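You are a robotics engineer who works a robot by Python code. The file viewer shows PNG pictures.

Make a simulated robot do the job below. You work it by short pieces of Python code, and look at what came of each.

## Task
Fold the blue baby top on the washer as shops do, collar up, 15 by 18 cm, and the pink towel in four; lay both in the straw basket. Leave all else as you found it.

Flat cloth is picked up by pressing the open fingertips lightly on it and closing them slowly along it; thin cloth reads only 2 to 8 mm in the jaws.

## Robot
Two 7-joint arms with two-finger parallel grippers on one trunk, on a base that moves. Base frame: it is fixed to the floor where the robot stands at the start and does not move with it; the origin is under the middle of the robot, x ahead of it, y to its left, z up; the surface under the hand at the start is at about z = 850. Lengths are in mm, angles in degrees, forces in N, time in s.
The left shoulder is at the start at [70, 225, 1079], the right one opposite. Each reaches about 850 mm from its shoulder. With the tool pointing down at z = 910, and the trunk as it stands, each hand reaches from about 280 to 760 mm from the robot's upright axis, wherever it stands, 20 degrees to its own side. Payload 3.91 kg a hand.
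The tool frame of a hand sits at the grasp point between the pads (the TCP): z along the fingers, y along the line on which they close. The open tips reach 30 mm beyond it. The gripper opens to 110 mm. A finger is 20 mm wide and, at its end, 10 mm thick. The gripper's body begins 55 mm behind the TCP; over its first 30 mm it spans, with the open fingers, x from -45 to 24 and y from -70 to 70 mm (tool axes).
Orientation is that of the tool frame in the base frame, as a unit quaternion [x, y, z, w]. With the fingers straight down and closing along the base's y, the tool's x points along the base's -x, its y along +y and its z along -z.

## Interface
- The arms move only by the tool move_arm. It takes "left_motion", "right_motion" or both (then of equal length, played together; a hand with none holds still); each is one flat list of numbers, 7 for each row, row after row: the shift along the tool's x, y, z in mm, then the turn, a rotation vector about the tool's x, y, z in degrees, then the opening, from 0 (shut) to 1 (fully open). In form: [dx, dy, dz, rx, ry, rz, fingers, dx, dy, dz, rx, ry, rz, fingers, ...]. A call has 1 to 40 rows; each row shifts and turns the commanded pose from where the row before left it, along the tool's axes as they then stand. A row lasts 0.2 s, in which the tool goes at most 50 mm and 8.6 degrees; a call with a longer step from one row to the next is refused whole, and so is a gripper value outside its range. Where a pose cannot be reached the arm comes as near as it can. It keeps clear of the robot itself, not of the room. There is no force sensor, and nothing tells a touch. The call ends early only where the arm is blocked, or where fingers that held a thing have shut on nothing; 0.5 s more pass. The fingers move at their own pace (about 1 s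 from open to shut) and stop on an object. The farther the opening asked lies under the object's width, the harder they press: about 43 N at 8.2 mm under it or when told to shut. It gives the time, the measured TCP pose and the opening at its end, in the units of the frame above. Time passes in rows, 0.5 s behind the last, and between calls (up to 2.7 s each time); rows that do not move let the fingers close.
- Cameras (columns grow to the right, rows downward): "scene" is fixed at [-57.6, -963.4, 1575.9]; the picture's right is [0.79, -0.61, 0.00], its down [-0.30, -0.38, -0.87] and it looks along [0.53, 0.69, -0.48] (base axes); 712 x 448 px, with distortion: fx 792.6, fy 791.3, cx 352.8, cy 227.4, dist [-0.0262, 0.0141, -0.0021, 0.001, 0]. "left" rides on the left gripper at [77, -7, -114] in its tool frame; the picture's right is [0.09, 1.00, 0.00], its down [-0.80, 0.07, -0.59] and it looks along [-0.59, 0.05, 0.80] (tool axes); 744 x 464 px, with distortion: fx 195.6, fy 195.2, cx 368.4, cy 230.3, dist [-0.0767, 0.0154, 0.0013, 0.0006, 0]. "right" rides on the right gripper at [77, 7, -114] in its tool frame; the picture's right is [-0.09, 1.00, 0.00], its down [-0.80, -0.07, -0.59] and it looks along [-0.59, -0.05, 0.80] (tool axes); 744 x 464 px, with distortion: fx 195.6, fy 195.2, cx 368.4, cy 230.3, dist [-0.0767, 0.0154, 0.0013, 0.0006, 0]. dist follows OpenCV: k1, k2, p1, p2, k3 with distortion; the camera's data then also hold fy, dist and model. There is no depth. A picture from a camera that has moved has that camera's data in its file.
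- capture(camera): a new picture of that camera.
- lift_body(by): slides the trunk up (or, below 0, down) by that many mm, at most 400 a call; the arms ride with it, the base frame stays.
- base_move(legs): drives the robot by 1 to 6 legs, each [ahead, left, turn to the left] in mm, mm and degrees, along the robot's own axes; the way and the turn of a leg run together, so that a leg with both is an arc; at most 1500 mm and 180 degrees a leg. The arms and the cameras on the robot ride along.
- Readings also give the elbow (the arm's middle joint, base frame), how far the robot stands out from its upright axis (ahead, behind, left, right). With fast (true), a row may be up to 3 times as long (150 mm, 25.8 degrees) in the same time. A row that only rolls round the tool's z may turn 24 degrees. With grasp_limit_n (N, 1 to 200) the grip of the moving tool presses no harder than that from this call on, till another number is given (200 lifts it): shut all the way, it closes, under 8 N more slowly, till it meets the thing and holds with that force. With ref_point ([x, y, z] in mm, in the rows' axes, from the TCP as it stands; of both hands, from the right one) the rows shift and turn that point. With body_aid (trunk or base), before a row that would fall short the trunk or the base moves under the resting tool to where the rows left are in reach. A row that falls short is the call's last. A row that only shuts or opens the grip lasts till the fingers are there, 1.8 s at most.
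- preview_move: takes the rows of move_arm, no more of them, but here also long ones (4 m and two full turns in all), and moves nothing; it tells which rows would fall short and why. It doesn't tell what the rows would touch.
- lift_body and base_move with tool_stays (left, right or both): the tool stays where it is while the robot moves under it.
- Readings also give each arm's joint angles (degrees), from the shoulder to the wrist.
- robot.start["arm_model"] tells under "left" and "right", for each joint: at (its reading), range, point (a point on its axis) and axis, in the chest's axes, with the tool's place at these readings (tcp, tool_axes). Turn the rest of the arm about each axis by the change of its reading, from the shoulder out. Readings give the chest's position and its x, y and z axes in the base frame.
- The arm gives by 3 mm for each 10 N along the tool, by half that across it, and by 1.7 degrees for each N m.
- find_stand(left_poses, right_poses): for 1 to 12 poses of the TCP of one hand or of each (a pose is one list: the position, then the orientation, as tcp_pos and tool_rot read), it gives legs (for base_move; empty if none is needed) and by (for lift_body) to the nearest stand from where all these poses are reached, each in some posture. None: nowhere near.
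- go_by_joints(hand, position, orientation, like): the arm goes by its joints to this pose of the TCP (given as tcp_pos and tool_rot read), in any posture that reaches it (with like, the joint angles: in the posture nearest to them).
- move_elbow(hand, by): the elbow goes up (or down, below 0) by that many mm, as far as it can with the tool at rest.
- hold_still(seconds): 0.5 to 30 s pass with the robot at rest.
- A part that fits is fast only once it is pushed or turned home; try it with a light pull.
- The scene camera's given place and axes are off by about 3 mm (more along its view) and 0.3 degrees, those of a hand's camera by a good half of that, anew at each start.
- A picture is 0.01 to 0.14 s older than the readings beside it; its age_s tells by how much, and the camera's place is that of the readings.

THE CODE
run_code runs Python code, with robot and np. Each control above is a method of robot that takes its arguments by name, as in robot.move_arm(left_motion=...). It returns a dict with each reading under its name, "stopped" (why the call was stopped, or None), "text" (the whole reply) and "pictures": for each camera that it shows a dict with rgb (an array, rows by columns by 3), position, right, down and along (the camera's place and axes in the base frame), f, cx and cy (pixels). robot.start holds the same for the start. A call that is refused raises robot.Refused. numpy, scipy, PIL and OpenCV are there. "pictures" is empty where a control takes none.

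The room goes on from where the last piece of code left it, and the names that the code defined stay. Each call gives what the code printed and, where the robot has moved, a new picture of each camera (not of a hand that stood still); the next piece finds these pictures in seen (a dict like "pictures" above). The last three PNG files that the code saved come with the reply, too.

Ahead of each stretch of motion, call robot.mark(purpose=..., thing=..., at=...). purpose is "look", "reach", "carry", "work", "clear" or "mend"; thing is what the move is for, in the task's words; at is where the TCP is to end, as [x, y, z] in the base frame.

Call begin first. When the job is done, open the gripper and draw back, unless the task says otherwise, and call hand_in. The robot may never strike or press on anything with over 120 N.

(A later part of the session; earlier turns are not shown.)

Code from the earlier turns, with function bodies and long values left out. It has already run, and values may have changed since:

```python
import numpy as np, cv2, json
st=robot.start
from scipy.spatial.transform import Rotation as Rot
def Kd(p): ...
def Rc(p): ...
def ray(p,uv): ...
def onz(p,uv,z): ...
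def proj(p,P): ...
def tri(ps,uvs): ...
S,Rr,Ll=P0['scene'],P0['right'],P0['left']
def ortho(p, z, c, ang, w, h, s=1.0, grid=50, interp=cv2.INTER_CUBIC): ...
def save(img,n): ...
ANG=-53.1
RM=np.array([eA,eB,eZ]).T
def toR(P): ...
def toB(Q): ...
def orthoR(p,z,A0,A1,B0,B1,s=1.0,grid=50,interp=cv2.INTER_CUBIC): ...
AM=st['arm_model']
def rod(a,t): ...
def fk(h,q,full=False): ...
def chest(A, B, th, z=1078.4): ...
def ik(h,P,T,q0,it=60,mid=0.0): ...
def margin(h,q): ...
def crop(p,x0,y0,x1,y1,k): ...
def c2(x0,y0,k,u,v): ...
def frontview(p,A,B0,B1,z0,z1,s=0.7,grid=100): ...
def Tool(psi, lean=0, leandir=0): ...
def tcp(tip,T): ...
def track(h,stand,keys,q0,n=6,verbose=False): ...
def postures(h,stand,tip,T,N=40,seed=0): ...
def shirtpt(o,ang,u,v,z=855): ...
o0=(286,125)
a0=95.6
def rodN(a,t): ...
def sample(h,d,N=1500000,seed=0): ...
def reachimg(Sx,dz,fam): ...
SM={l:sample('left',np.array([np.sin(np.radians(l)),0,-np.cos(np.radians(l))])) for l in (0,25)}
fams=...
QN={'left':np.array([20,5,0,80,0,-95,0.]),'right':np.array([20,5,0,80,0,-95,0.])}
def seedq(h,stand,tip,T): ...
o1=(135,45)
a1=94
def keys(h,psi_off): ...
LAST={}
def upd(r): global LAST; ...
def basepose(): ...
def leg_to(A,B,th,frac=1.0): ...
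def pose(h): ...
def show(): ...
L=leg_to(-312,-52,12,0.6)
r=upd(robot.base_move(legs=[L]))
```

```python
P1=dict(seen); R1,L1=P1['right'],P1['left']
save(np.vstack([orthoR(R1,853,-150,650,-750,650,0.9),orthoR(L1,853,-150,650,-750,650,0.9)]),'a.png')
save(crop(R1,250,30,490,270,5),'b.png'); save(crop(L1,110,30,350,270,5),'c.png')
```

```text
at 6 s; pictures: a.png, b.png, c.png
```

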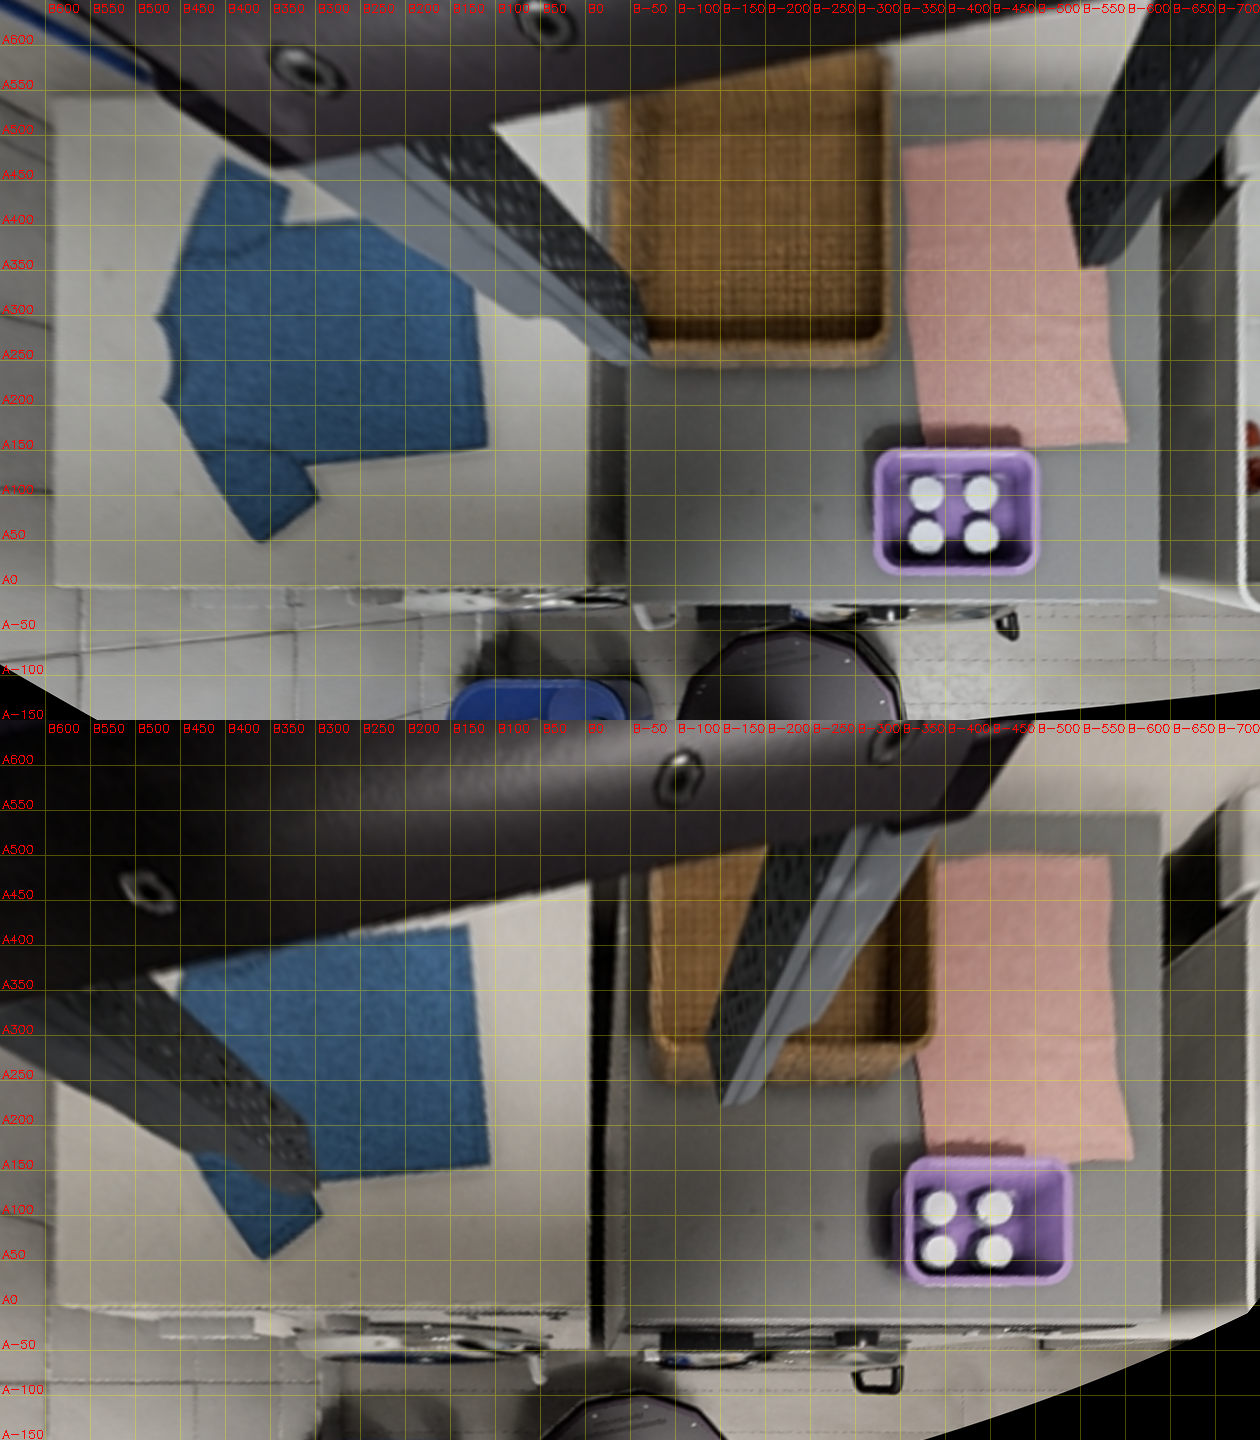

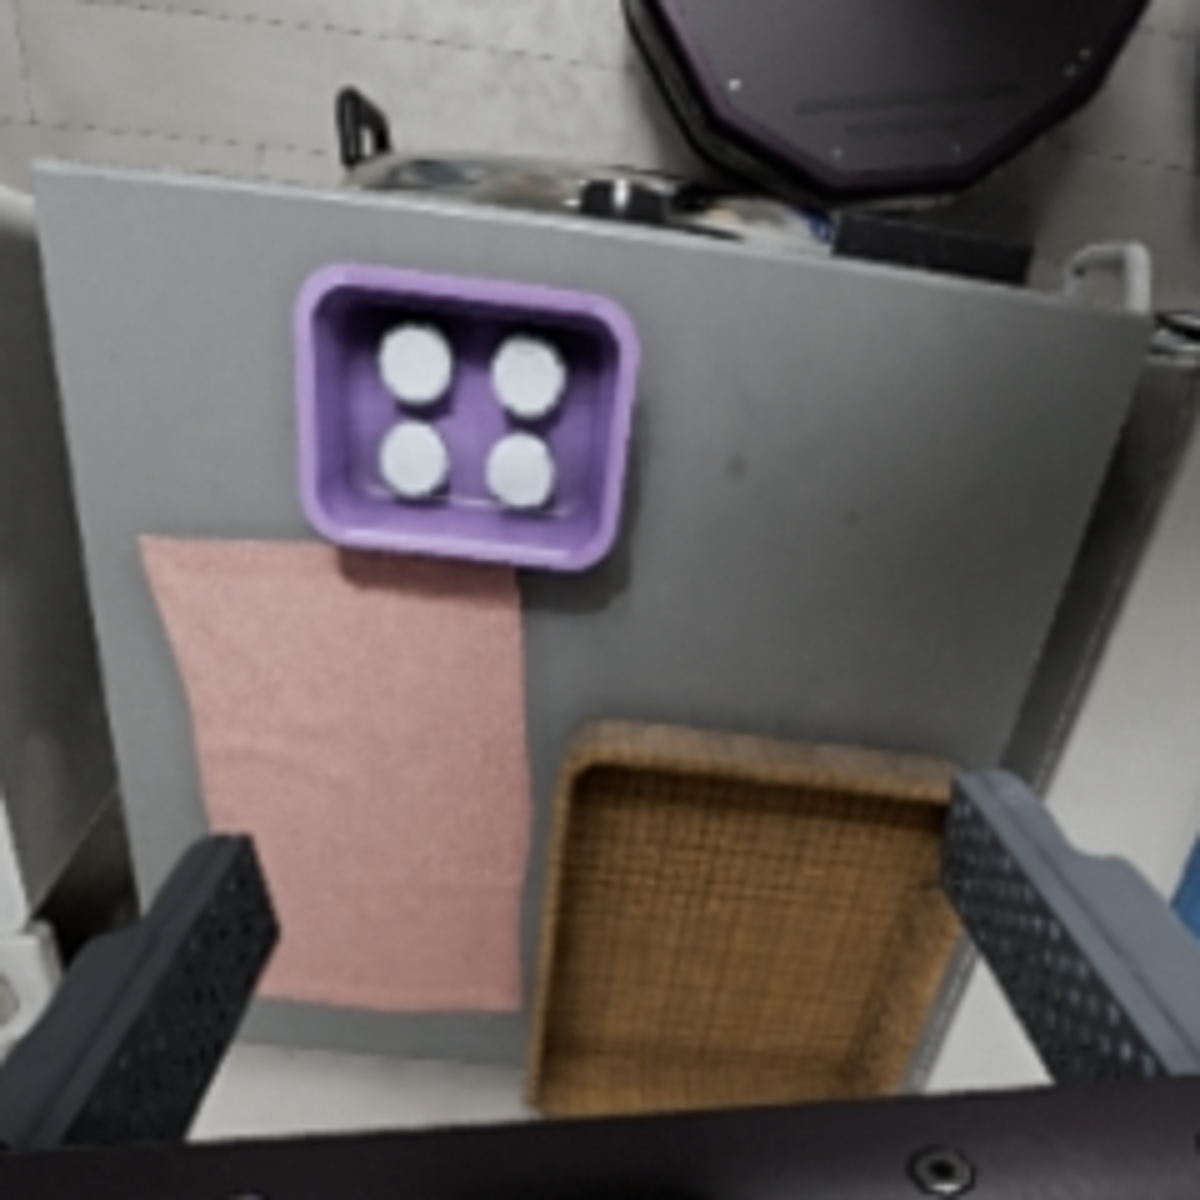

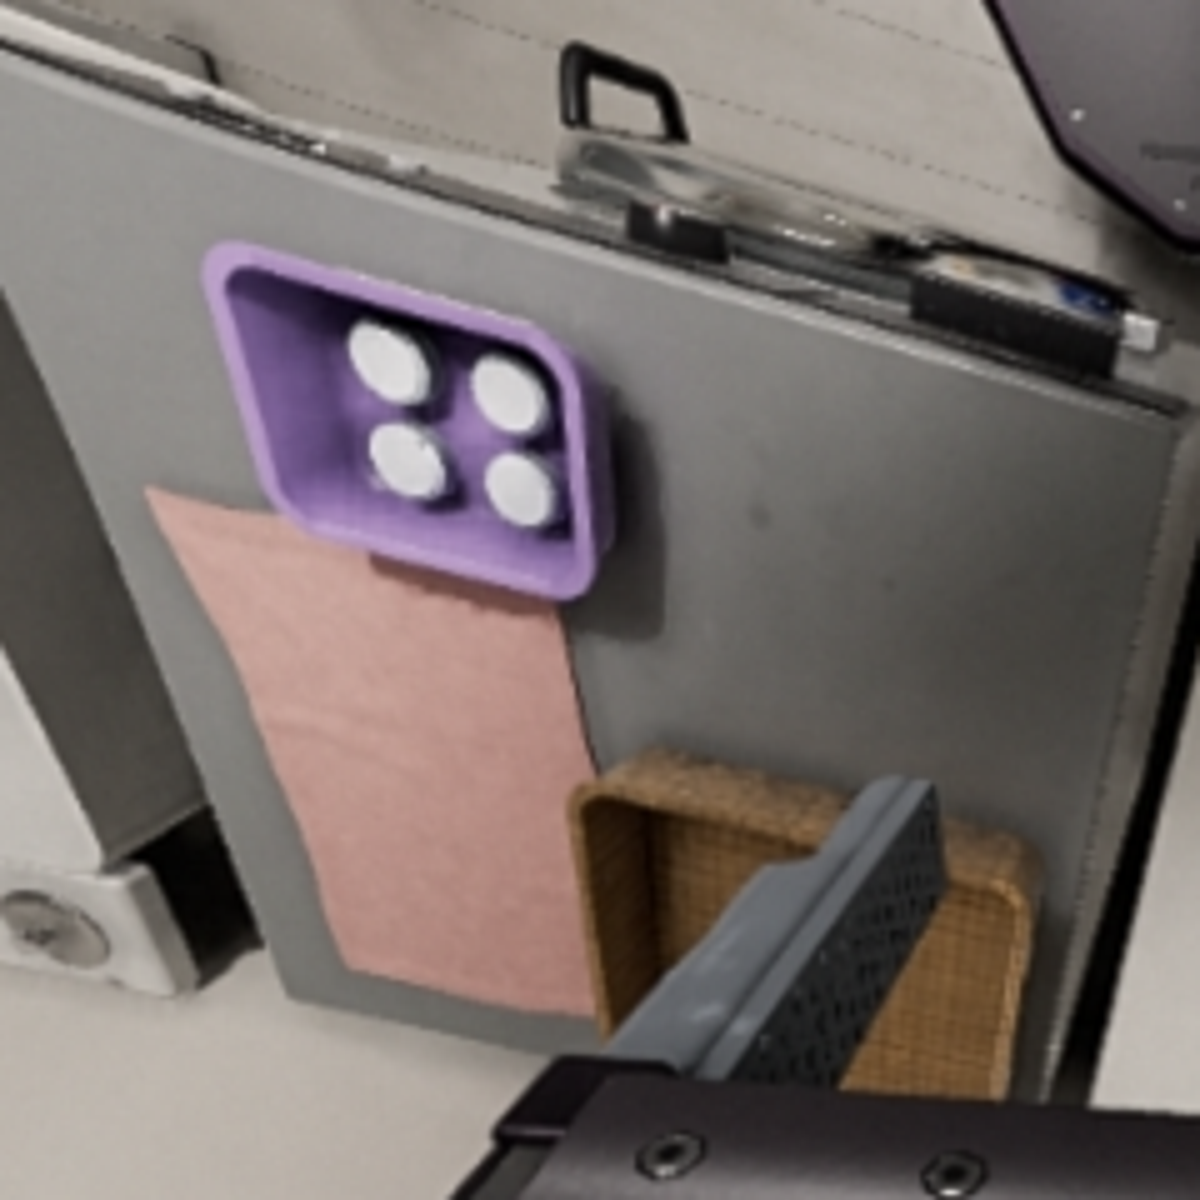

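```python
cr=lambda u,v:c2(250,30,5,u,v); cl=lambda u,v:c2(110,30,5,u,v)
for n,a,b in [('towel near right',(139,535),(145,485)),('stain',(735,466),(760,514)),('stain2',(852,517),(888,587)),('tub far left',(596,562),(588,594)),('tub near right',(312,277),(211,248)),('tablet',(414,458),(407,460)),('basket rim near right',(570,757),(573,789)),('handle',(348,92),(572,45))]:
    X,e=tri([R1,L1],[cr(*a),cl(*b)]); print(n,toR(X).round(0),e)
X,e=tri([R1,Rr],[cr(570,757),c2(60,0,4,180,383)]);print('rim',toR(X).round(0),e)
X,e=tri([R1,Rr],[cr(533,1103),c2(60,0,4,98,868)]);print('rim far',toR(X).round(0),e)
X,e=tri([L1,S],[cl(1025,893),(950/2,822/2)]);print('rim left',toR(X).round(0),e)
X,e=tri([R1,L1,Rr],[cr(735,466),cl(760,514),c2(60,0,4,782,190)]);print('stain',toR(X).round(0),e)
X,e=tri([R1,L1,Rr],[cr(852,517),cl(888,587),c2(60,0,4,921,405)]);print('stain2',toR(X).round(0),e)
L=leg_to(-314,-54,11.7); print(L)
r=upd(robot.base_move(legs=[L])); show()
```

```text
towel near right [ 157. -599.  861.] [0.2, 0.2]
stain [  85. -258.  855.] [0.4, 0.4]
stain2 [ 104. -185.  857.] [1.8, 1.8]
tub far left [ 138. -331.  899.] [0.5, 0.5]
tub near right [  19. -482.  907.] [0.1, 0.1]
tablet [  99. -436.  877.] [0.5, 0.5]
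basket rim near right [ 242. -334.  928.] [1.3, 1.3]
handle [-104. -546.  514.] [0.5, 0.5]
rim [ 243. -333.  929.] [2.6, 2.6]
rim far [ 516. -334.  925.] [0.9, 0.9]
rim left [242. -71. 923.] [0.5, 0.5]
stain [  85. -258.  854.] [0.4, 0.6, 0.5]
stain2 [ 104. -185.  856.] [1.5, 2.3, 1.3]
[59.84752813088109, 39.00245209686666, -3.552713678800501e-15]
t 7.8 stopped None base [-312.3  -53.1   11.6] chest z 1343.5
  left tip [  45.7   72.7 1285. ] psi 191.9 z [-0.01 -0.   -1.  ] w 110.2 q [164.9, 15.9, -127.1, 114.4, -47.8, 60.2, -172.2] elbow [-218.  263. 1623.]
  right tip [ 153.6 -284.5 1325.1] psi 191.8 z [-0.01 -0.   -1.  ] w 110.2 q [-4.7, 145.0, 23.2, 104.9, -83.5, 55.9, 122.9] elbow [-127. -415. 1592.]
at 8 s; pictures: scene, right, left
```

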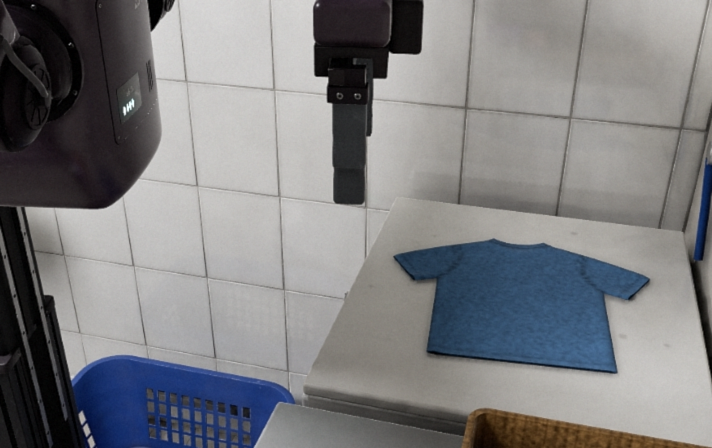

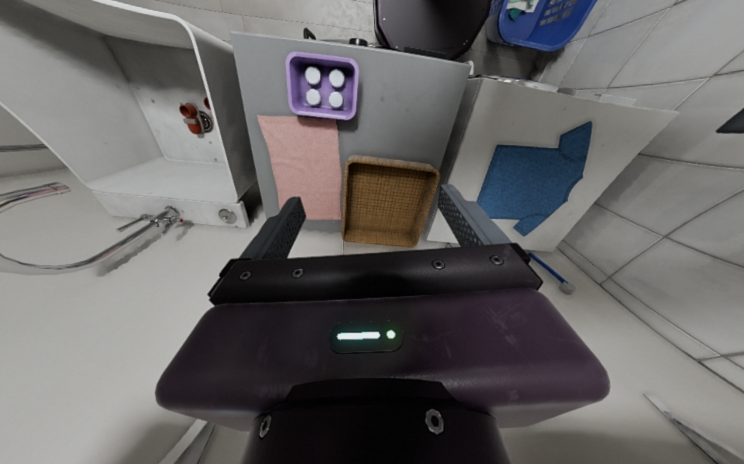

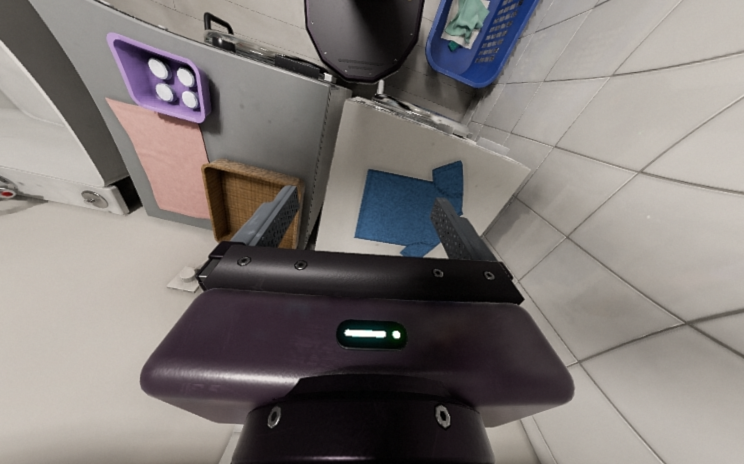

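```python
def stand_now():
    a,b,t=basepose(); return (a,b,t,LAST['chest position'][2])
def quat(T): return Rot.from_matrix(RM@T).as_quat().tolist()
def gbj(h,tip,T,like):
    return upd(robot.go_by_joints(hand=h,position=toB(tcp(tip,T)).tolist(),orientation=quat(T),like=[float(x) for x in like]))
sn=stand_now()
TL=Tool(95.6,20,190); TR=Tool(275.6,15,210)
tipL=np.array([85,337,975.]); tipR=np.array([155,115,975.])
qL=seedq('left',sn,tipL,TL); qR=seedq('right',sn,tipR,TR); print(qL.round(0),qR.round(0))
print(track('left',sn,[(tipL,TL)],qL),track('right',sn,[(tipR,TR)],qR))
robot.mark(purpose='reach',thing='blue baby top, near sleeve',at=toB([85,337,885]).tolist())
try:
    r=gbj('left',tipL,TL,qL); show()
except robot.Refused as e: print('refused',e)
```

```text
[  -2.   -7.   16.  119.   -0.  -97. -114.] [ 19.  -8. -40.  92.   7. -98. -50.]
[(array([  -2.,   -7.,   16.,  119.,    1.,  -97., -114.]), np.float64(0.0), np.float64(0.0), 16, array([-276.,  154., 1045.]))] [(array([ 20.,  -8., -40.,  92.,   9., -98., -51.]), np.float64(0.0), np.float64(0.0), 15, array([-101., -184., 1071.]))]
refused it found no way there; nothing moved
at 8 s; pictures: scene
```

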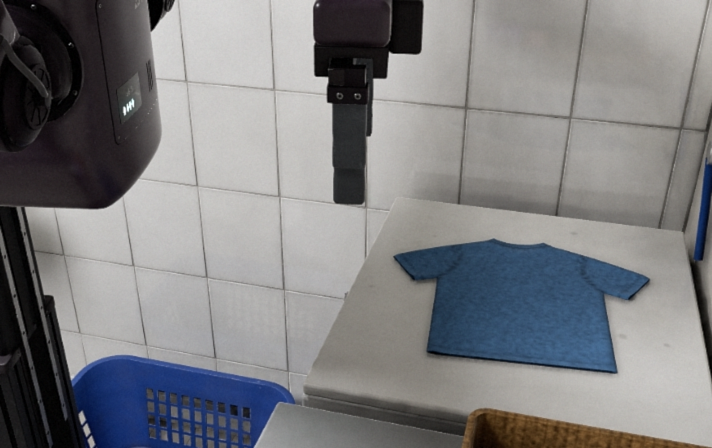

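```python
def jpath(h,qa,qb,stand,n=11):
    c,Rz=chest(*stand); out=[]
    for f in np.linspace(0,1,n):
        p,T,pts,_=fk(h,np.array(qa)*(1-f)+np.array(qb)*f,True); out.append(np.r_[Rz@p+c,Rz@T[:,2],Rz@pts[3]+c])
    out=np.array(out); a,b=out[0,:3],out[-1,:3]; u=(b-a)/np.linalg.norm(b-a)
    t=np.clip((out[:,:3]-a)@u,0,np.linalg.norm(b-a)); dev=np.linalg.norm(out[:,:3]-a-t[:,None]*u,axis=1)
    return out,dev
np.set_printoptions(suppress=True,linewidth=200)
for h,q in (('left',qL),('right',qR)):
    o,d=jpath(h,LAST[h+'_joint angles'],q,sn); print(h); print(np.c_[o.round(1),d.round(0)])
CMD={h:(*pose(h),LAST[h+'_width']/110.2) for h in('left','right')}
def interp(a,b,n):
    rv=Rot.from_matrix(b[1]@a[1].T).as_rotvec()
    return [(np.array(a[0])+(np.array(b[0])-np.array(a[0]))*f,Rot.from_rotvec(rv*f).as_matrix()@a[1],a[2]+(b[2]-a[2])*f) for f in np.linspace(0,1,n+1)[1:]]
def rows(start,seq):
    out=[]; p,T=tcp(start[0],start[1]),start[1]
    for tip,T2,g in seq:
        p2=tcp(tip,T2); d=T.T@(p2-p); w=np.degrees(Rot.from_matrix(T.T@T2).as_rotvec())
        out+= [float(x) for x in (*d,*w,np.clip(g,0,1))]; p,T=p2,T2
    return out
for h,tip,T in (('left',tipL,TL),('right',tipR,TR)):
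    r=robot.preview_move(**{h+'_motion':rows(CMD[h],interp(CMD[h],(tip,T,0.35),16))}); print(h,r['text'])
```

```text
left
[[  35.5   71.2 1319.1    0.     0.    -1.  -220.5  265.1 1623.5    0. ]
 [  34.   -32.2 1267.3    0.    -0.2   -1.  -144.6  266.  1591.7  116. ]
 [  -1.  -144.4 1260.1    0.    -0.5   -0.9  -80.5  265.6 1539.9  226. ]
 [ -42.2 -235.2 1314.8   -0.    -0.8   -0.6  -33.   262.9 1472.5  316. ]
 [ -50.5 -273.7 1419.1   -0.    -1.    -0.2   -5.7  257.2 1394.5  369. ]
 [   0.7 -241.5 1526.6    0.2   -1.     0.2   -0.7  248.1 1311.8  377. ]
 [ 103.7 -141.2 1576.8    0.5   -0.7    0.4  -18.7  235.4 1230.9  341. ]
 [ 213.4    2.3 1526.6    0.9   -0.4    0.3  -58.7  219.  1158.   282. ]
 [ 267.9  151.2 1377.9    1.    -0.1   -0.1 -117.9  199.2 1099.3  251. ]
 [ 222.6  269.4 1179.4    0.8    0.1   -0.6 -192.   176.7 1060.2  175. ]
 [  74.9  335.2 1003.2    0.3    0.1   -0.9 -275.   152.4 1044.9    0. ]]
right
[[ 141.4 -286.9 1359.     0.    -0.    -1.  -131.2 -413.3 1592.3    0. ]
 [ 199.1 -339.3 1324.1    0.2    0.1   -1.  -130.3 -475.9 1539.7   85. ]
 [ 251.9 -376.1 1275.     0.4    0.2   -0.9 -128.6 -521.1 1471.9  165. ]
 [ 297.  -394.1 1215.7    0.6    0.3   -0.8 -125.  -545.3 1394.4  236. ]
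 [ 331.1 -390.1 1149.5    0.7    0.2   -0.7 -119.5 -546.6 1313.5  294. ]
 [ 351.1 -360.6 1081.4    0.8    0.2   -0.6 -112.3 -524.7 1235.6  330. ]
 [ 353.8 -303.3 1018.3    0.8    0.1   -0.6 -104.5 -481.6 1166.9  338. ]
 [ 336.5 -218.9  969.9    0.7    0.    -0.7  -97.6 -420.6 1112.9  311. ]
 [ 296.8 -113.2  946.4    0.6    0.    -0.8  -93.6 -346.6 1077.6  244. ]
 [ 233.8    2.2  956.5    0.4    0.1   -0.9  -94.4 -265.5 1063.3  138. ]
 [ 148.3  111.1 1004.     0.2    0.1   -1.  -101.7 -183.8 1070.7    0. ]]
left left hand would fall short: row 1, 2, 3, 4, 5, 6, 7, 8, 9, 10, 11, 12, 13, 14, 15, 16 (row 1: joint 1, 7 at its end (1 is at the shoulder); short by 4.0 mm and 1.0 degrees; another posture of the arm reaches the last pose; with body_aid the robot looks for a place from which the rows are in reach)
right right hand would fall short: row 10, 11, 12, 13, 14, 15, 16 (row 10: joint 1, 2, 5 at its end (1 is at the shoulder); short by 34.0 mm and 5.0 degrees; another posture of the arm reaches the last pose; with body_aid the robot looks for a place from which the rows are in reach)
at 8 s; pictures: scene
```

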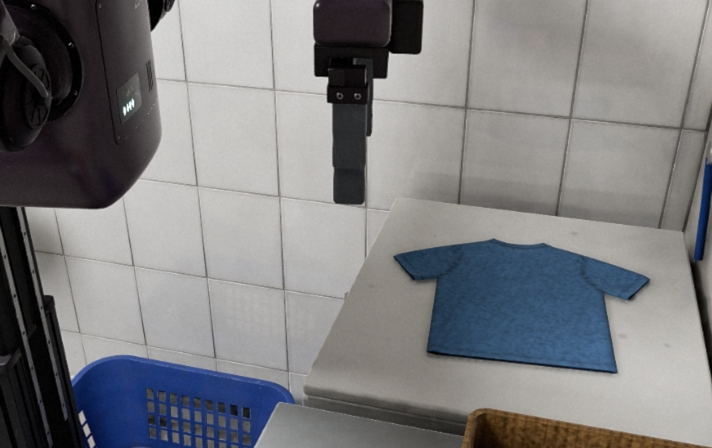

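```python
from scipy.optimize import minimize
def via(h,qa,qb,stand,seeds=6):
    lo,hi=np.array(AM[h]['range']).T; qa=np.array(qa,float); best=None; rng=np.random.default_rng(1)
    def cost(qm,ret=False):
        o1,d1=jpath(h,qa,qm,stand,7); o2,d2=jpath(h,qm,qb,stand,7); o=np.vstack([o1,o2[1:]])
        Lh=np.linalg.norm(np.diff(o[:,:3],axis=0),axis=1).sum()
        c=Lh+3*max(0,d1.max()-120)+3*max(0,d2.max()-120)+5*np.maximum(0,1000-o[:,2]).sum()+0.5*(np.abs(qm-qa)[:6].sum()+np.abs(qb-qm)[:6].sum())+0.5*(abs(qm[6]-(qa[6]+qb[6])/2))
        return (o,d1,d2,Lh) if ret else c
    for s in range(seeds):
        x0=np.clip((qa+qb)/2+rng.normal(0,25,7)*(s>0),lo+10,hi-10)
        r=minimize(cost,x0,method='Powell',bounds=list(zip(lo+10,hi-10)),options=dict(maxfev=700,xtol=0.5))
        if best is None or r.fun<best.fun: best=r
    return best.x,cost(best.x,True)
VIA={}
for h,q in (('left',qL),('right',qR)):
    qm,(o,d1,d2,Lh)=via(h,LAST[h+'_joint angles'],q,sn,3); VIA[h]=qm
    print(h,qm.round(0),d1.max(),d2.max(),Lh); print(o.round(1))
```

```text
left [  39.   65.  -32.  134.  -73.  -61. -143.] 120.00559410435861 82.88465949799532 860.7870419968168
[[  35.5   71.2 1319.1    0.     0.    -1.  -220.5  265.1 1623.5]
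 [  50.4   16.9 1271.3    0.1   -0.2   -1.  -146.   319.3 1567.5]
 [  71.6  -14.9 1258.2    0.2   -0.4   -0.9 -102.9  366.4 1486.7]
 [ 109.7   -0.4 1257.6    0.4   -0.5   -0.7  -97.4  404.2 1398.1]
 [ 150.    69.4 1244.4    0.7   -0.4   -0.6 -127.4  432.1 1319.8]
 [ 163.1  182.1 1214.4    0.8   -0.1   -0.6 -182.6  451.  1266.6]
 [ 132.   306.4 1191.     0.8    0.3   -0.5 -246.8  462.8 1246.8]
 [ 168.   267.2 1217.6    0.9    0.3   -0.4 -224.6  433.6 1193.9]
 [ 187.9  262.7 1233.9    0.9    0.3   -0.4 -215.4  392.4 1143.3]
 [ 192.4  286.4 1222.9    0.8    0.3   -0.5 -218.4  341.1 1099.5]
 [ 177.9  320.4 1175.8    0.7    0.3   -0.6 -231.5  282.1 1066.7]
 [ 139.2  342.7 1096.8    0.5    0.3   -0.8 -251.7  218.1 1047.9]
 [  74.9  335.2 1003.2    0.3    0.1   -0.9 -275.   152.4 1044.9]]
right [-21.  -4.   2. 129. -14. -29.  37.] 79.82245342429897 43.38731493446535 653.2671442167791
[[ 141.4 -286.9 1359.     0.    -0.    -1.  -131.2 -413.3 1592.3]
 [ 177.5 -300.9 1266.6    0.1    0.3   -1.  -112.9 -501.9 1497.4]
 [ 198.8 -268.2 1183.1    0.2    0.6   -0.8 -117.7 -546.1 1374.1]
 [ 211.3 -211.6 1133.     0.4    0.8   -0.5 -146.2 -537.9 1246.4]
 [ 221.5 -161.4 1117.1    0.6    0.8   -0.3 -192.4 -478.6 1138.9]
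 [ 228.9 -135.4 1117.     0.8    0.6   -0.1 -244.8 -378.9 1071.7]
 [ 225.8 -129.2 1112.5    0.9    0.3   -0.2 -289.6 -256.6 1056.5]
 [ 234.9  -73.9 1080.6    0.8    0.4   -0.4 -257.5 -244.1 1049. ]
 [ 231.8  -17.  1055.3    0.7    0.4   -0.5 -225.1 -231.6 1045.5]
 [ 217.8   34.5 1035.8    0.6    0.5   -0.7 -192.9 -219.2 1046.2]
 [ 196.4   74.8 1020.9    0.5    0.4   -0.8 -161.4 -207.  1050.7]
 [ 171.8  100.6 1010.1    0.3    0.3   -0.9 -130.8 -195.2 1058.9]
 [ 148.3  111.1 1004.     0.2    0.1   -1.  -101.7 -183.8 1070.7]]
at 8 s; pictures: none, as the robot has not moved
```

```python
def gbq(h,q):
    c,Rz=chest(*stand_now()); p,T=fk(h,q); T=Rot.from_matrix(Rz@T).as_matrix(); return gbj(h,Rz@p+c+30*T[:,2],T,q)
try:
    robot.mark(purpose='reach',thing='blue baby top, near sleeve',at=toB([85,337,885]).tolist())
    gbq('left',VIA['left']); gbj('left',tipL,TL,qL); show()
    robot.mark(purpose='reach',thing='blue baby top, near hem corner',at=toB([165,130,885]).tolist())
    gbq('right',VIA['right']); gbj('right',tipR,TR,qR); show()
except robot.Refused as e: print('refused',e); show()
```

```text
t 16.4 stopped None base [-312.8  -53.4   11.6] chest z 1343.8
  left tip [ 85.4 337.3 974.8] psi 95.7 z [ 0.33  0.06 -0.94] w 110.2 q [-1.3, -9.1, 18.9, 119.7, -5.2, -96.9, -112.0] elbow [-270.  142. 1046.]
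  right tip [ 149.6 -287.7 1326. ] psi 191.7 z [-0.  0. -1.] w 110.2 q [-4.9, 145.0, 23.3, 104.8, -83.3, 55.8, 123.0] elbow [-126. -416. 1592.]
refused it found no way there; nothing moved
t 20.3 stopped None base [-312.8  -53.4   11.6] chest z 1343.3
  left tip [ 84.7 337.  975.2] psi 95.7 z [ 0.33  0.06 -0.94] w 110.2 q [-1.3, -9.1, 18.8, 119.9, -5.2, -97.0, -111.9] elbow [-270.  142. 1046.]
  right tip [ 253.6 -120.  1106.6] psi 126.0 z [ 0.92  0.35 -0.19] w 110.2 q [-10.4, 45.8, -27.1, 129.3, 23.8, -30.8, 63.9] elbow [-177. -470. 1128.]
at 20 s; pictures: scene, right, left
```

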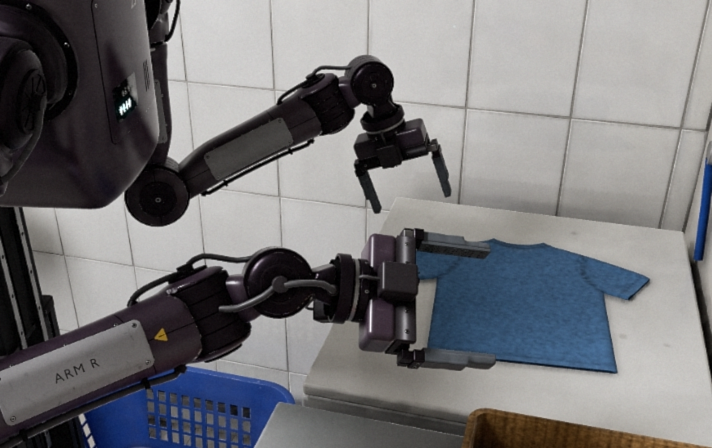

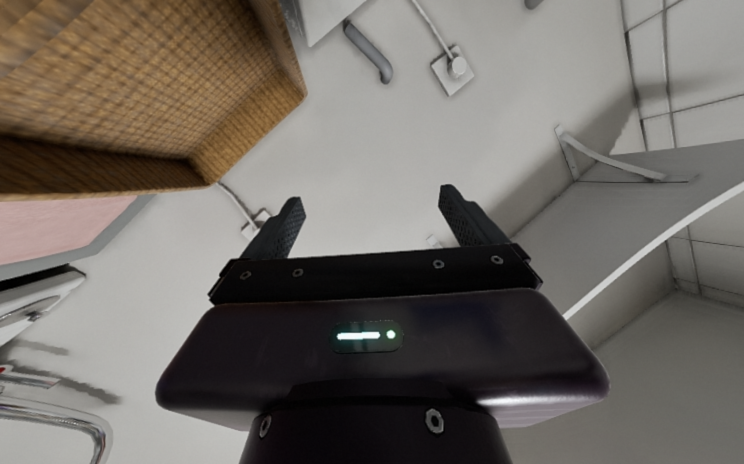

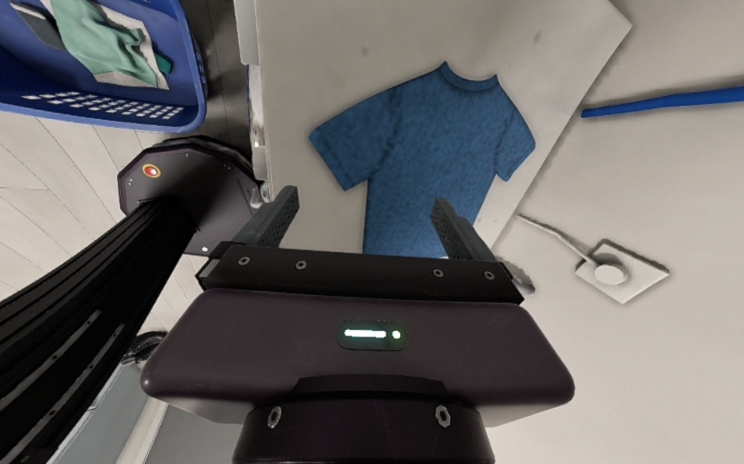

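```python
def sync():
    for h in('left','right'): CMD[h]=(*pose(h),CMD[h][2])
sync()
P2=dict(seen)
def path(start,ways):
    seq=[];a=start
    for w in ways:
        tip,T,g=w[:3]; b=(np.array(tip,float),T,g)
        n=w[3] if len(w)>3 else 0
        n=max(n,1,int(np.ceil(np.linalg.norm(tcp(b[0],b[1])-tcp(a[0],a[1]))/42)),int(np.ceil(np.degrees(np.linalg.norm(Rot.from_matrix(b[1]@a[1].T).as_rotvec()))/8.3)))
        seq+=interp(a,b,n); a=b
    return seq
def prev(**seqs):
    r=robot.preview_move(**{h+'_motion':rows(CMD[h],s) for h,s in seqs.items()}); print(r['text']); return r
s=path(CMD['right'],[(tipR,TR,0.35),((160,128,900),Tool(275.6),0.35),((160,128,853),Tool(275.6),0.35)])
print(len(s)); r=prev(right=s); print(r.keys())
print(track('right',stand_now(),[(x[0],x[1]) for x in s[::3]],LAST['right_joint angles'],n=3))
save(orthoR(P2['left'],856,-50,620,-50,680,1.6),'a.png')
```

```text
19
every row is in reach
dict_keys(['stopped', 'text', 'every row is in reach', 'pictures'])
[(array([ -7.,  50., -29., 128.,  17., -32.,  65.]), np.float64(0.0), np.float64(0.0), 16, array([-164., -478., 1141.])), (array([  5.,  53., -34., 127.,  -5., -37.,  66.]), np.float64(0.0), np.float64(0.0), 17, array([-123., -481., 1157.])), (array([ 20.,  45., -38., 122., -36., -43.,  67.]), np.float64(0.0), np.float64(0.0), 22, array([ -72., -442., 1144.])), (array([ 43.,  35., -54., 111., -63., -45.,  76.]), np.float64(0.0), np.float64(0.0), 21, array([   9., -378., 1166.])), (array([ 77.,  21., -90.,  97., -68., -27.,  87.]), np.float64(0.0), np.float64(0.0), 16, array([  90., -288., 1281.])), (array([  84.,   -2., -105.,   69.,  -70.,   -6.,   78.]), np.float64(0.0), np.float64(0.0), 14, array([  82., -169., 1309.])), (array([  70.,  -15., -102.,   37.,  -71.,   -6.,   58.]), np.float64(0.0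), np.float64(0.0), 8, array([  41., -113., 1243.]))]
at 20 s; pictures: scene, a.png
```

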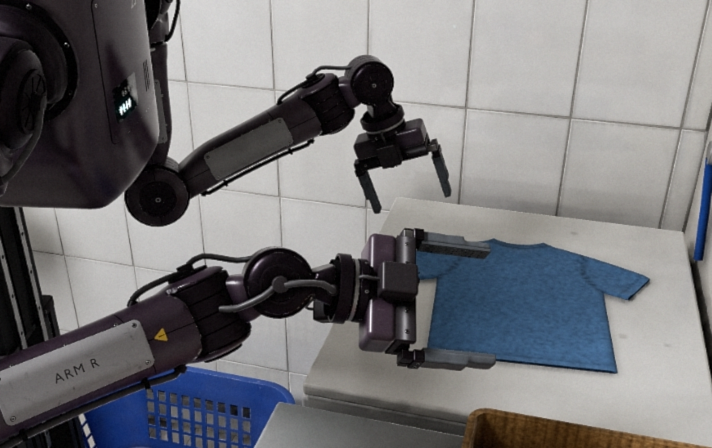

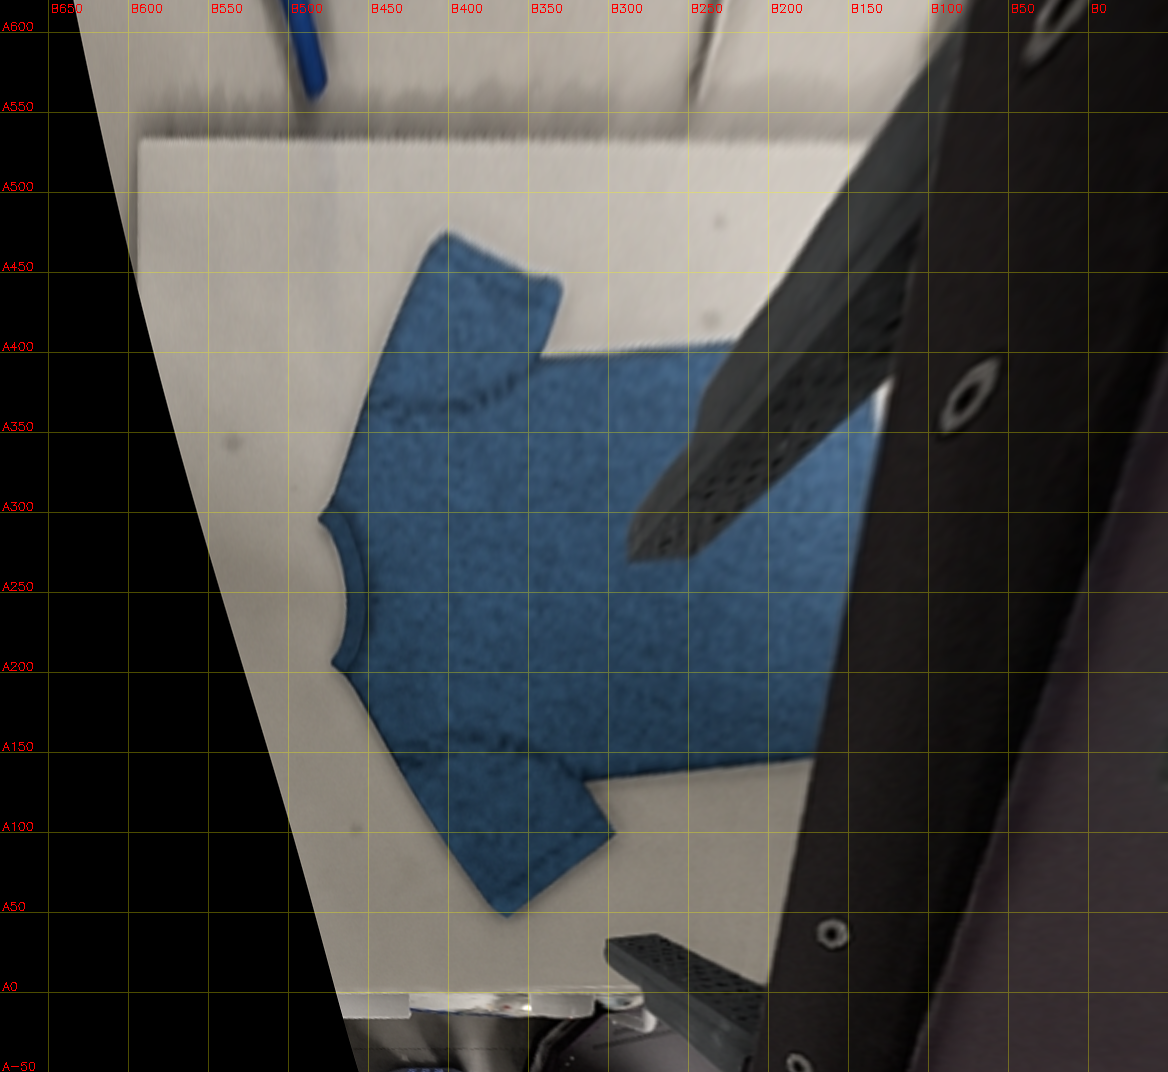

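```python
def blob(p,P,r=7):
    uv=proj(p,toB(P))[0]; x,y=int(round(uv[0])),int(round(uv[1]))
    g=cv2.GaussianBlur(p['rgb'].astype(float).mean(2),(0,0),1.0)[y-r:y+r+1,x-r:x+r+1]
    yy,xx=np.mgrid[-r:r+1,-r:r+1]; Am=np.c_[xx.ravel(),yy.ravel(),np.ones(xx.size)]
    d=(Am@np.linalg.lstsq(Am,g.ravel(),rcond=None)[0]).reshape(g.shape)-g
    w=np.clip(d-0.5*d.max(),0,None); return (x+(w*xx).sum()/w.sum(),y+(w*yy).sum()/w.sum())
L2=P2['left']
for ps,pl in [((429,229,855),(420,236,856)),((492,224,855),(481,230,856)),((347,537,855),(343,535,856)),((100,458,855),(102,458,856))]:
    X,e=tri([S,L2],[blob(S,ps),blob(L2,pl,4 if pl[0]>400 else 7)]); print(toR(X).round(1),e)
# sweep of the two side folds, long rows
o0=np.array([286,124.]);a0=95.5
o1=np.array([140,50.]);a1=95.5
def sweep(h):
    po=0 if h=='left' else 180; v=236 if h=='left' else 20; r=180 if h=='left' else 120; w=r-75; T=lambda l=0,d=90:Tool(a1+po,l,a1+d); g=0.3
    K=[(tipR,TR,g)] if h=='right' else [(tipL,TL,g)]
    K+=[(shirtpt(o0,a0,-r,v,900),T(),g),(shirtpt(o0,a0,-r,v,852),T(),g),(shirtpt(o0,a0,-r,v,875),T(),g),(shirtpt(o1,a1,-r+5,v,880),T(),g),(shirtpt(o1,a1,-75,v,855+0.7*w),T(),g),(shirtpt(o1,a1,-75+w,v,865),T(),g),(shirtpt(o1,a1,-45+w,v,865),T(),g),(shirtpt(o1,a1,r-20,v,900),T(),g),
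       (shirtpt(o1,a1,r,v,852),T(),g),(shirtpt(o1,a1,75,v,855+0.8*w),T(10),g),(shirtpt(o1,a1,75-w,v,870),T(25),g)]
    return K
prev(left=sweep('left'),right=sweep('right'))
prev(left=sweep('left'));prev(right=sweep('right'));
```

```text
[427.4 237.7 844.1] [5.7, 5.7]
[492.6 227.  851.2] [1.3, 1.3]
[347.1 536.5 854.1] [0.9, 0.9]
[101.3 457.6 855.6] [0.7, 0.7]
right hand would fall short: row 10 (row 10: the arm would meet the robot's body; short by 17.0 mm and 0.0 degrees; another posture of the arm reaches the last pose; with body_aid the robot looks for a place from which the rows are in reach)
every row is in reach
right hand would fall short: row 10 (row 10: the arm would meet the robot's body; short by 17.0 mm and 0.0 degrees; another posture of the arm reaches the last pose; with body_aid the robot looks for a place from which the rows are in reach)
at 20 s; pictures: scene
```

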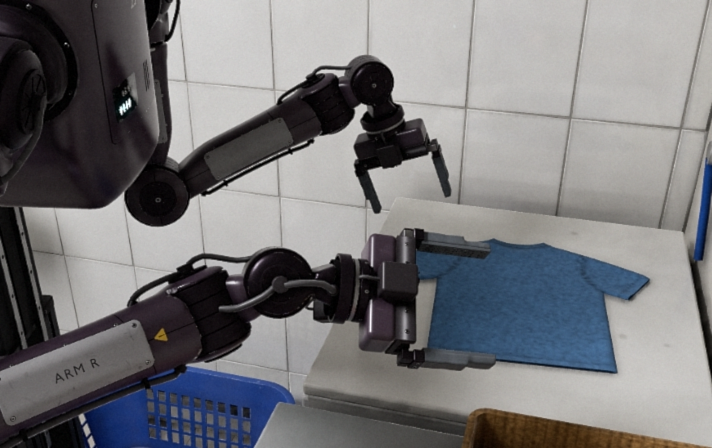

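```python
for o1,a1 in (((135,35),95.5),((130,30),94),((125,28),92),((135,25),95.5)):
    o1=np.array(o1,float); print(o1,a1); prev(left=sweep('left'),right=sweep('right'))
```

```text
[135.  35.] 95.5
every row is in reach
[130.  30.] 94
every row is in reach
[125.  28.] 92
every row is in reach
[135.  25.] 95.5
every row is in reach
at 20 s; pictures: scene
```

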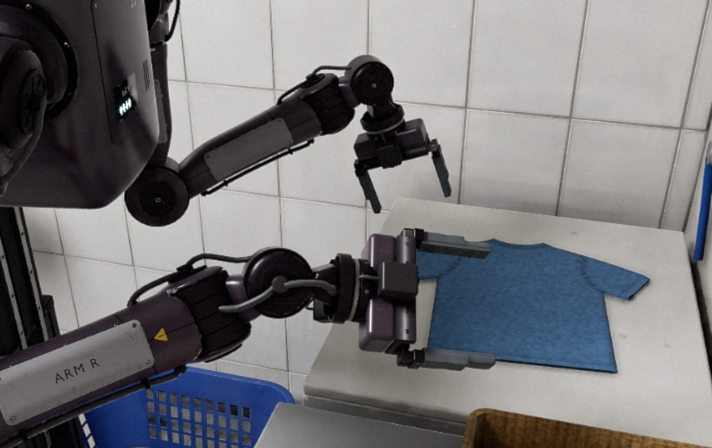

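```python
o1=np.array([128,30.]);a1=93.5
def go(left=None,right=None,check=True,**kw):
    seqs={h:list(s) for h,s in (('left',left),('right',right)) if s}
    n=max(len(s) for s in seqs.values())
    for s in seqs.values(): s+=[s[-1]]*(n-len(s))
    args={h+'_motion':rows(CMD[h],s) for h,s in seqs.items()}
    if check:
        r=robot.preview_move(**args)
        if 'every row is in reach' not in r['text']: print('NOT RUN:',r['text']); return None
    r=upd(robot.move_arm(**args,**kw))
    for h,s in seqs.items(): CMD[h]=s[-1]
    if r['stopped']: print('STOPPED',r['stopped']); print(r['text']); sync()
    for h in seqs:
        tip,T=pose(h); print(h,'cmd',CMD[h][0].round(1),'err',(tip-CMD[h][0]).round(1),'ang',np.degrees(Rot.from_matrix(T@CMD[h][1].T).as_rotvec()).round(1),'w',LAST[h+'_width'],'q',np.round(LAST[h+'_joint angles']).astype(int).tolist())
    return r
G=lambda w:w/110.
gL=shirtpt(o0,a0,-182,240,880); gR=shirtpt(o0,a0,-119,20,880); print(gL,gR)
sR=path(CMD['right'],[(tipR,TR,G(32)),(gR,Tool(a0+180),G(32),4)])
sL=path(CMD['left'],[(gL,Tool(a0),G(32),len(sR))])
robot.mark(purpose='reach',thing='blue baby top, near sleeve and hem corner',at=toB(gR+[0,0,3]).tolist())
r=go(sL,sR)
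```

```text
[ 81.83491129 345.45116065 880.        ] [165.63093734 132.50227942 880.        ]
left cmd [ 81.8 345.5 880. ] err [ 0.8  0.5 -0.3] ang [ 0.2 -0.4  0.1] w 32.3 q [5, 0, 14, 97, -5, -101, -105]
right cmd [165.6 132.5 880. ] err [-1.7  1.4  0.9] ang [0.2 0.2 0.2] w 32.0 q [72, -13, -97, 42, -75, -9, 60]
at 25 s; pictures: scene, right, left
```

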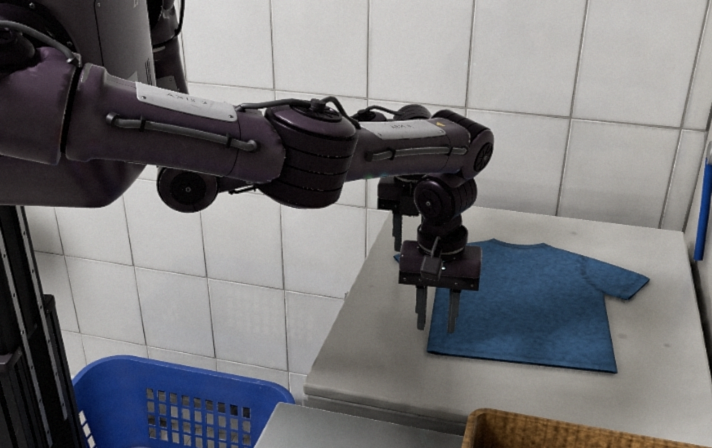

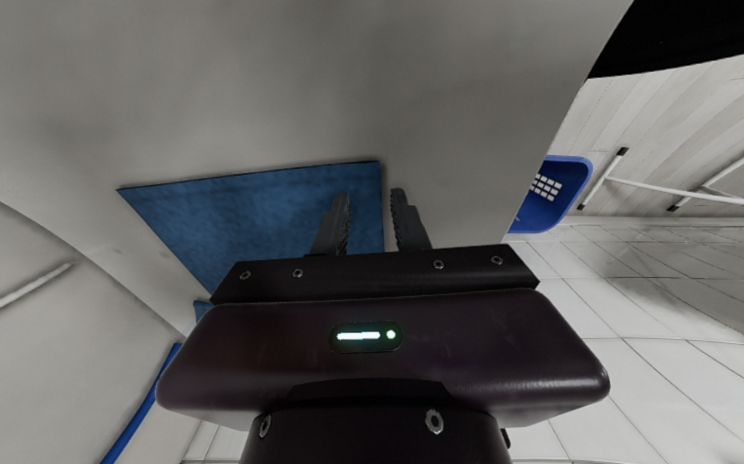

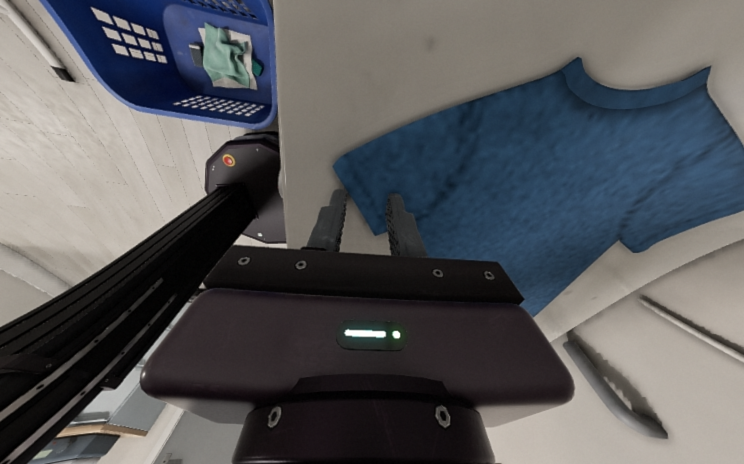

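```python
P3=dict(seen); L3,R3=P3['left'],P3['right']
def feet(img,h,A0,A1,B0,B1,s,tipT=None,w=None,col=(255,0,0)):
    tip,T=tipT or pose(h); w=LAST[h+'_width'] if w is None else w
    for sg in(-1,1):
        c=[tip+T[:,0]*x+T[:,1]*sg*(w/2+y) for x,y in((-10,0),(10,0),(10,10),(-10,10))]
        cv2.polylines(img,[np.array([[(B1-p[1])*s,(A1-p[0])*s] for p in c]).round().astype('i4')],True,col,1)
    return img
X,e=tri([L2,L3],[blob(L2,(102,458,856)),blob(L3,(101,458,853),12)]); print('stain4',toR(X).round(1),e)
X,e=tri([S,L2,L3],[blob(S,(100,458,855)),blob(L2,(102,458,856)),blob(L3,(101,458,853),12)]); print('stain4',toR(X).round(1),e)
box=(20,260,260,520,3); a=feet(orthoR(L3,856,*box,grid=20),'left',*box)
box=(100,340,40,300,3); b=feet(orthoR(R3,856,*box,grid=20),'right',*box)
save(np.hstack([a,b]),'a.png'); save(np.hstack([crop(L3,290,120,450,270,5),crop(R3,290,120,450,270,5)]),'b.png')
```

```text
stain4 [105.5 460.2 844.5] [0.0, 0.0]
stain4 [101.9 457.6 855.8] [1.2, 0.3, 1.2]
at 25 s; pictures: a.png, b.png
```

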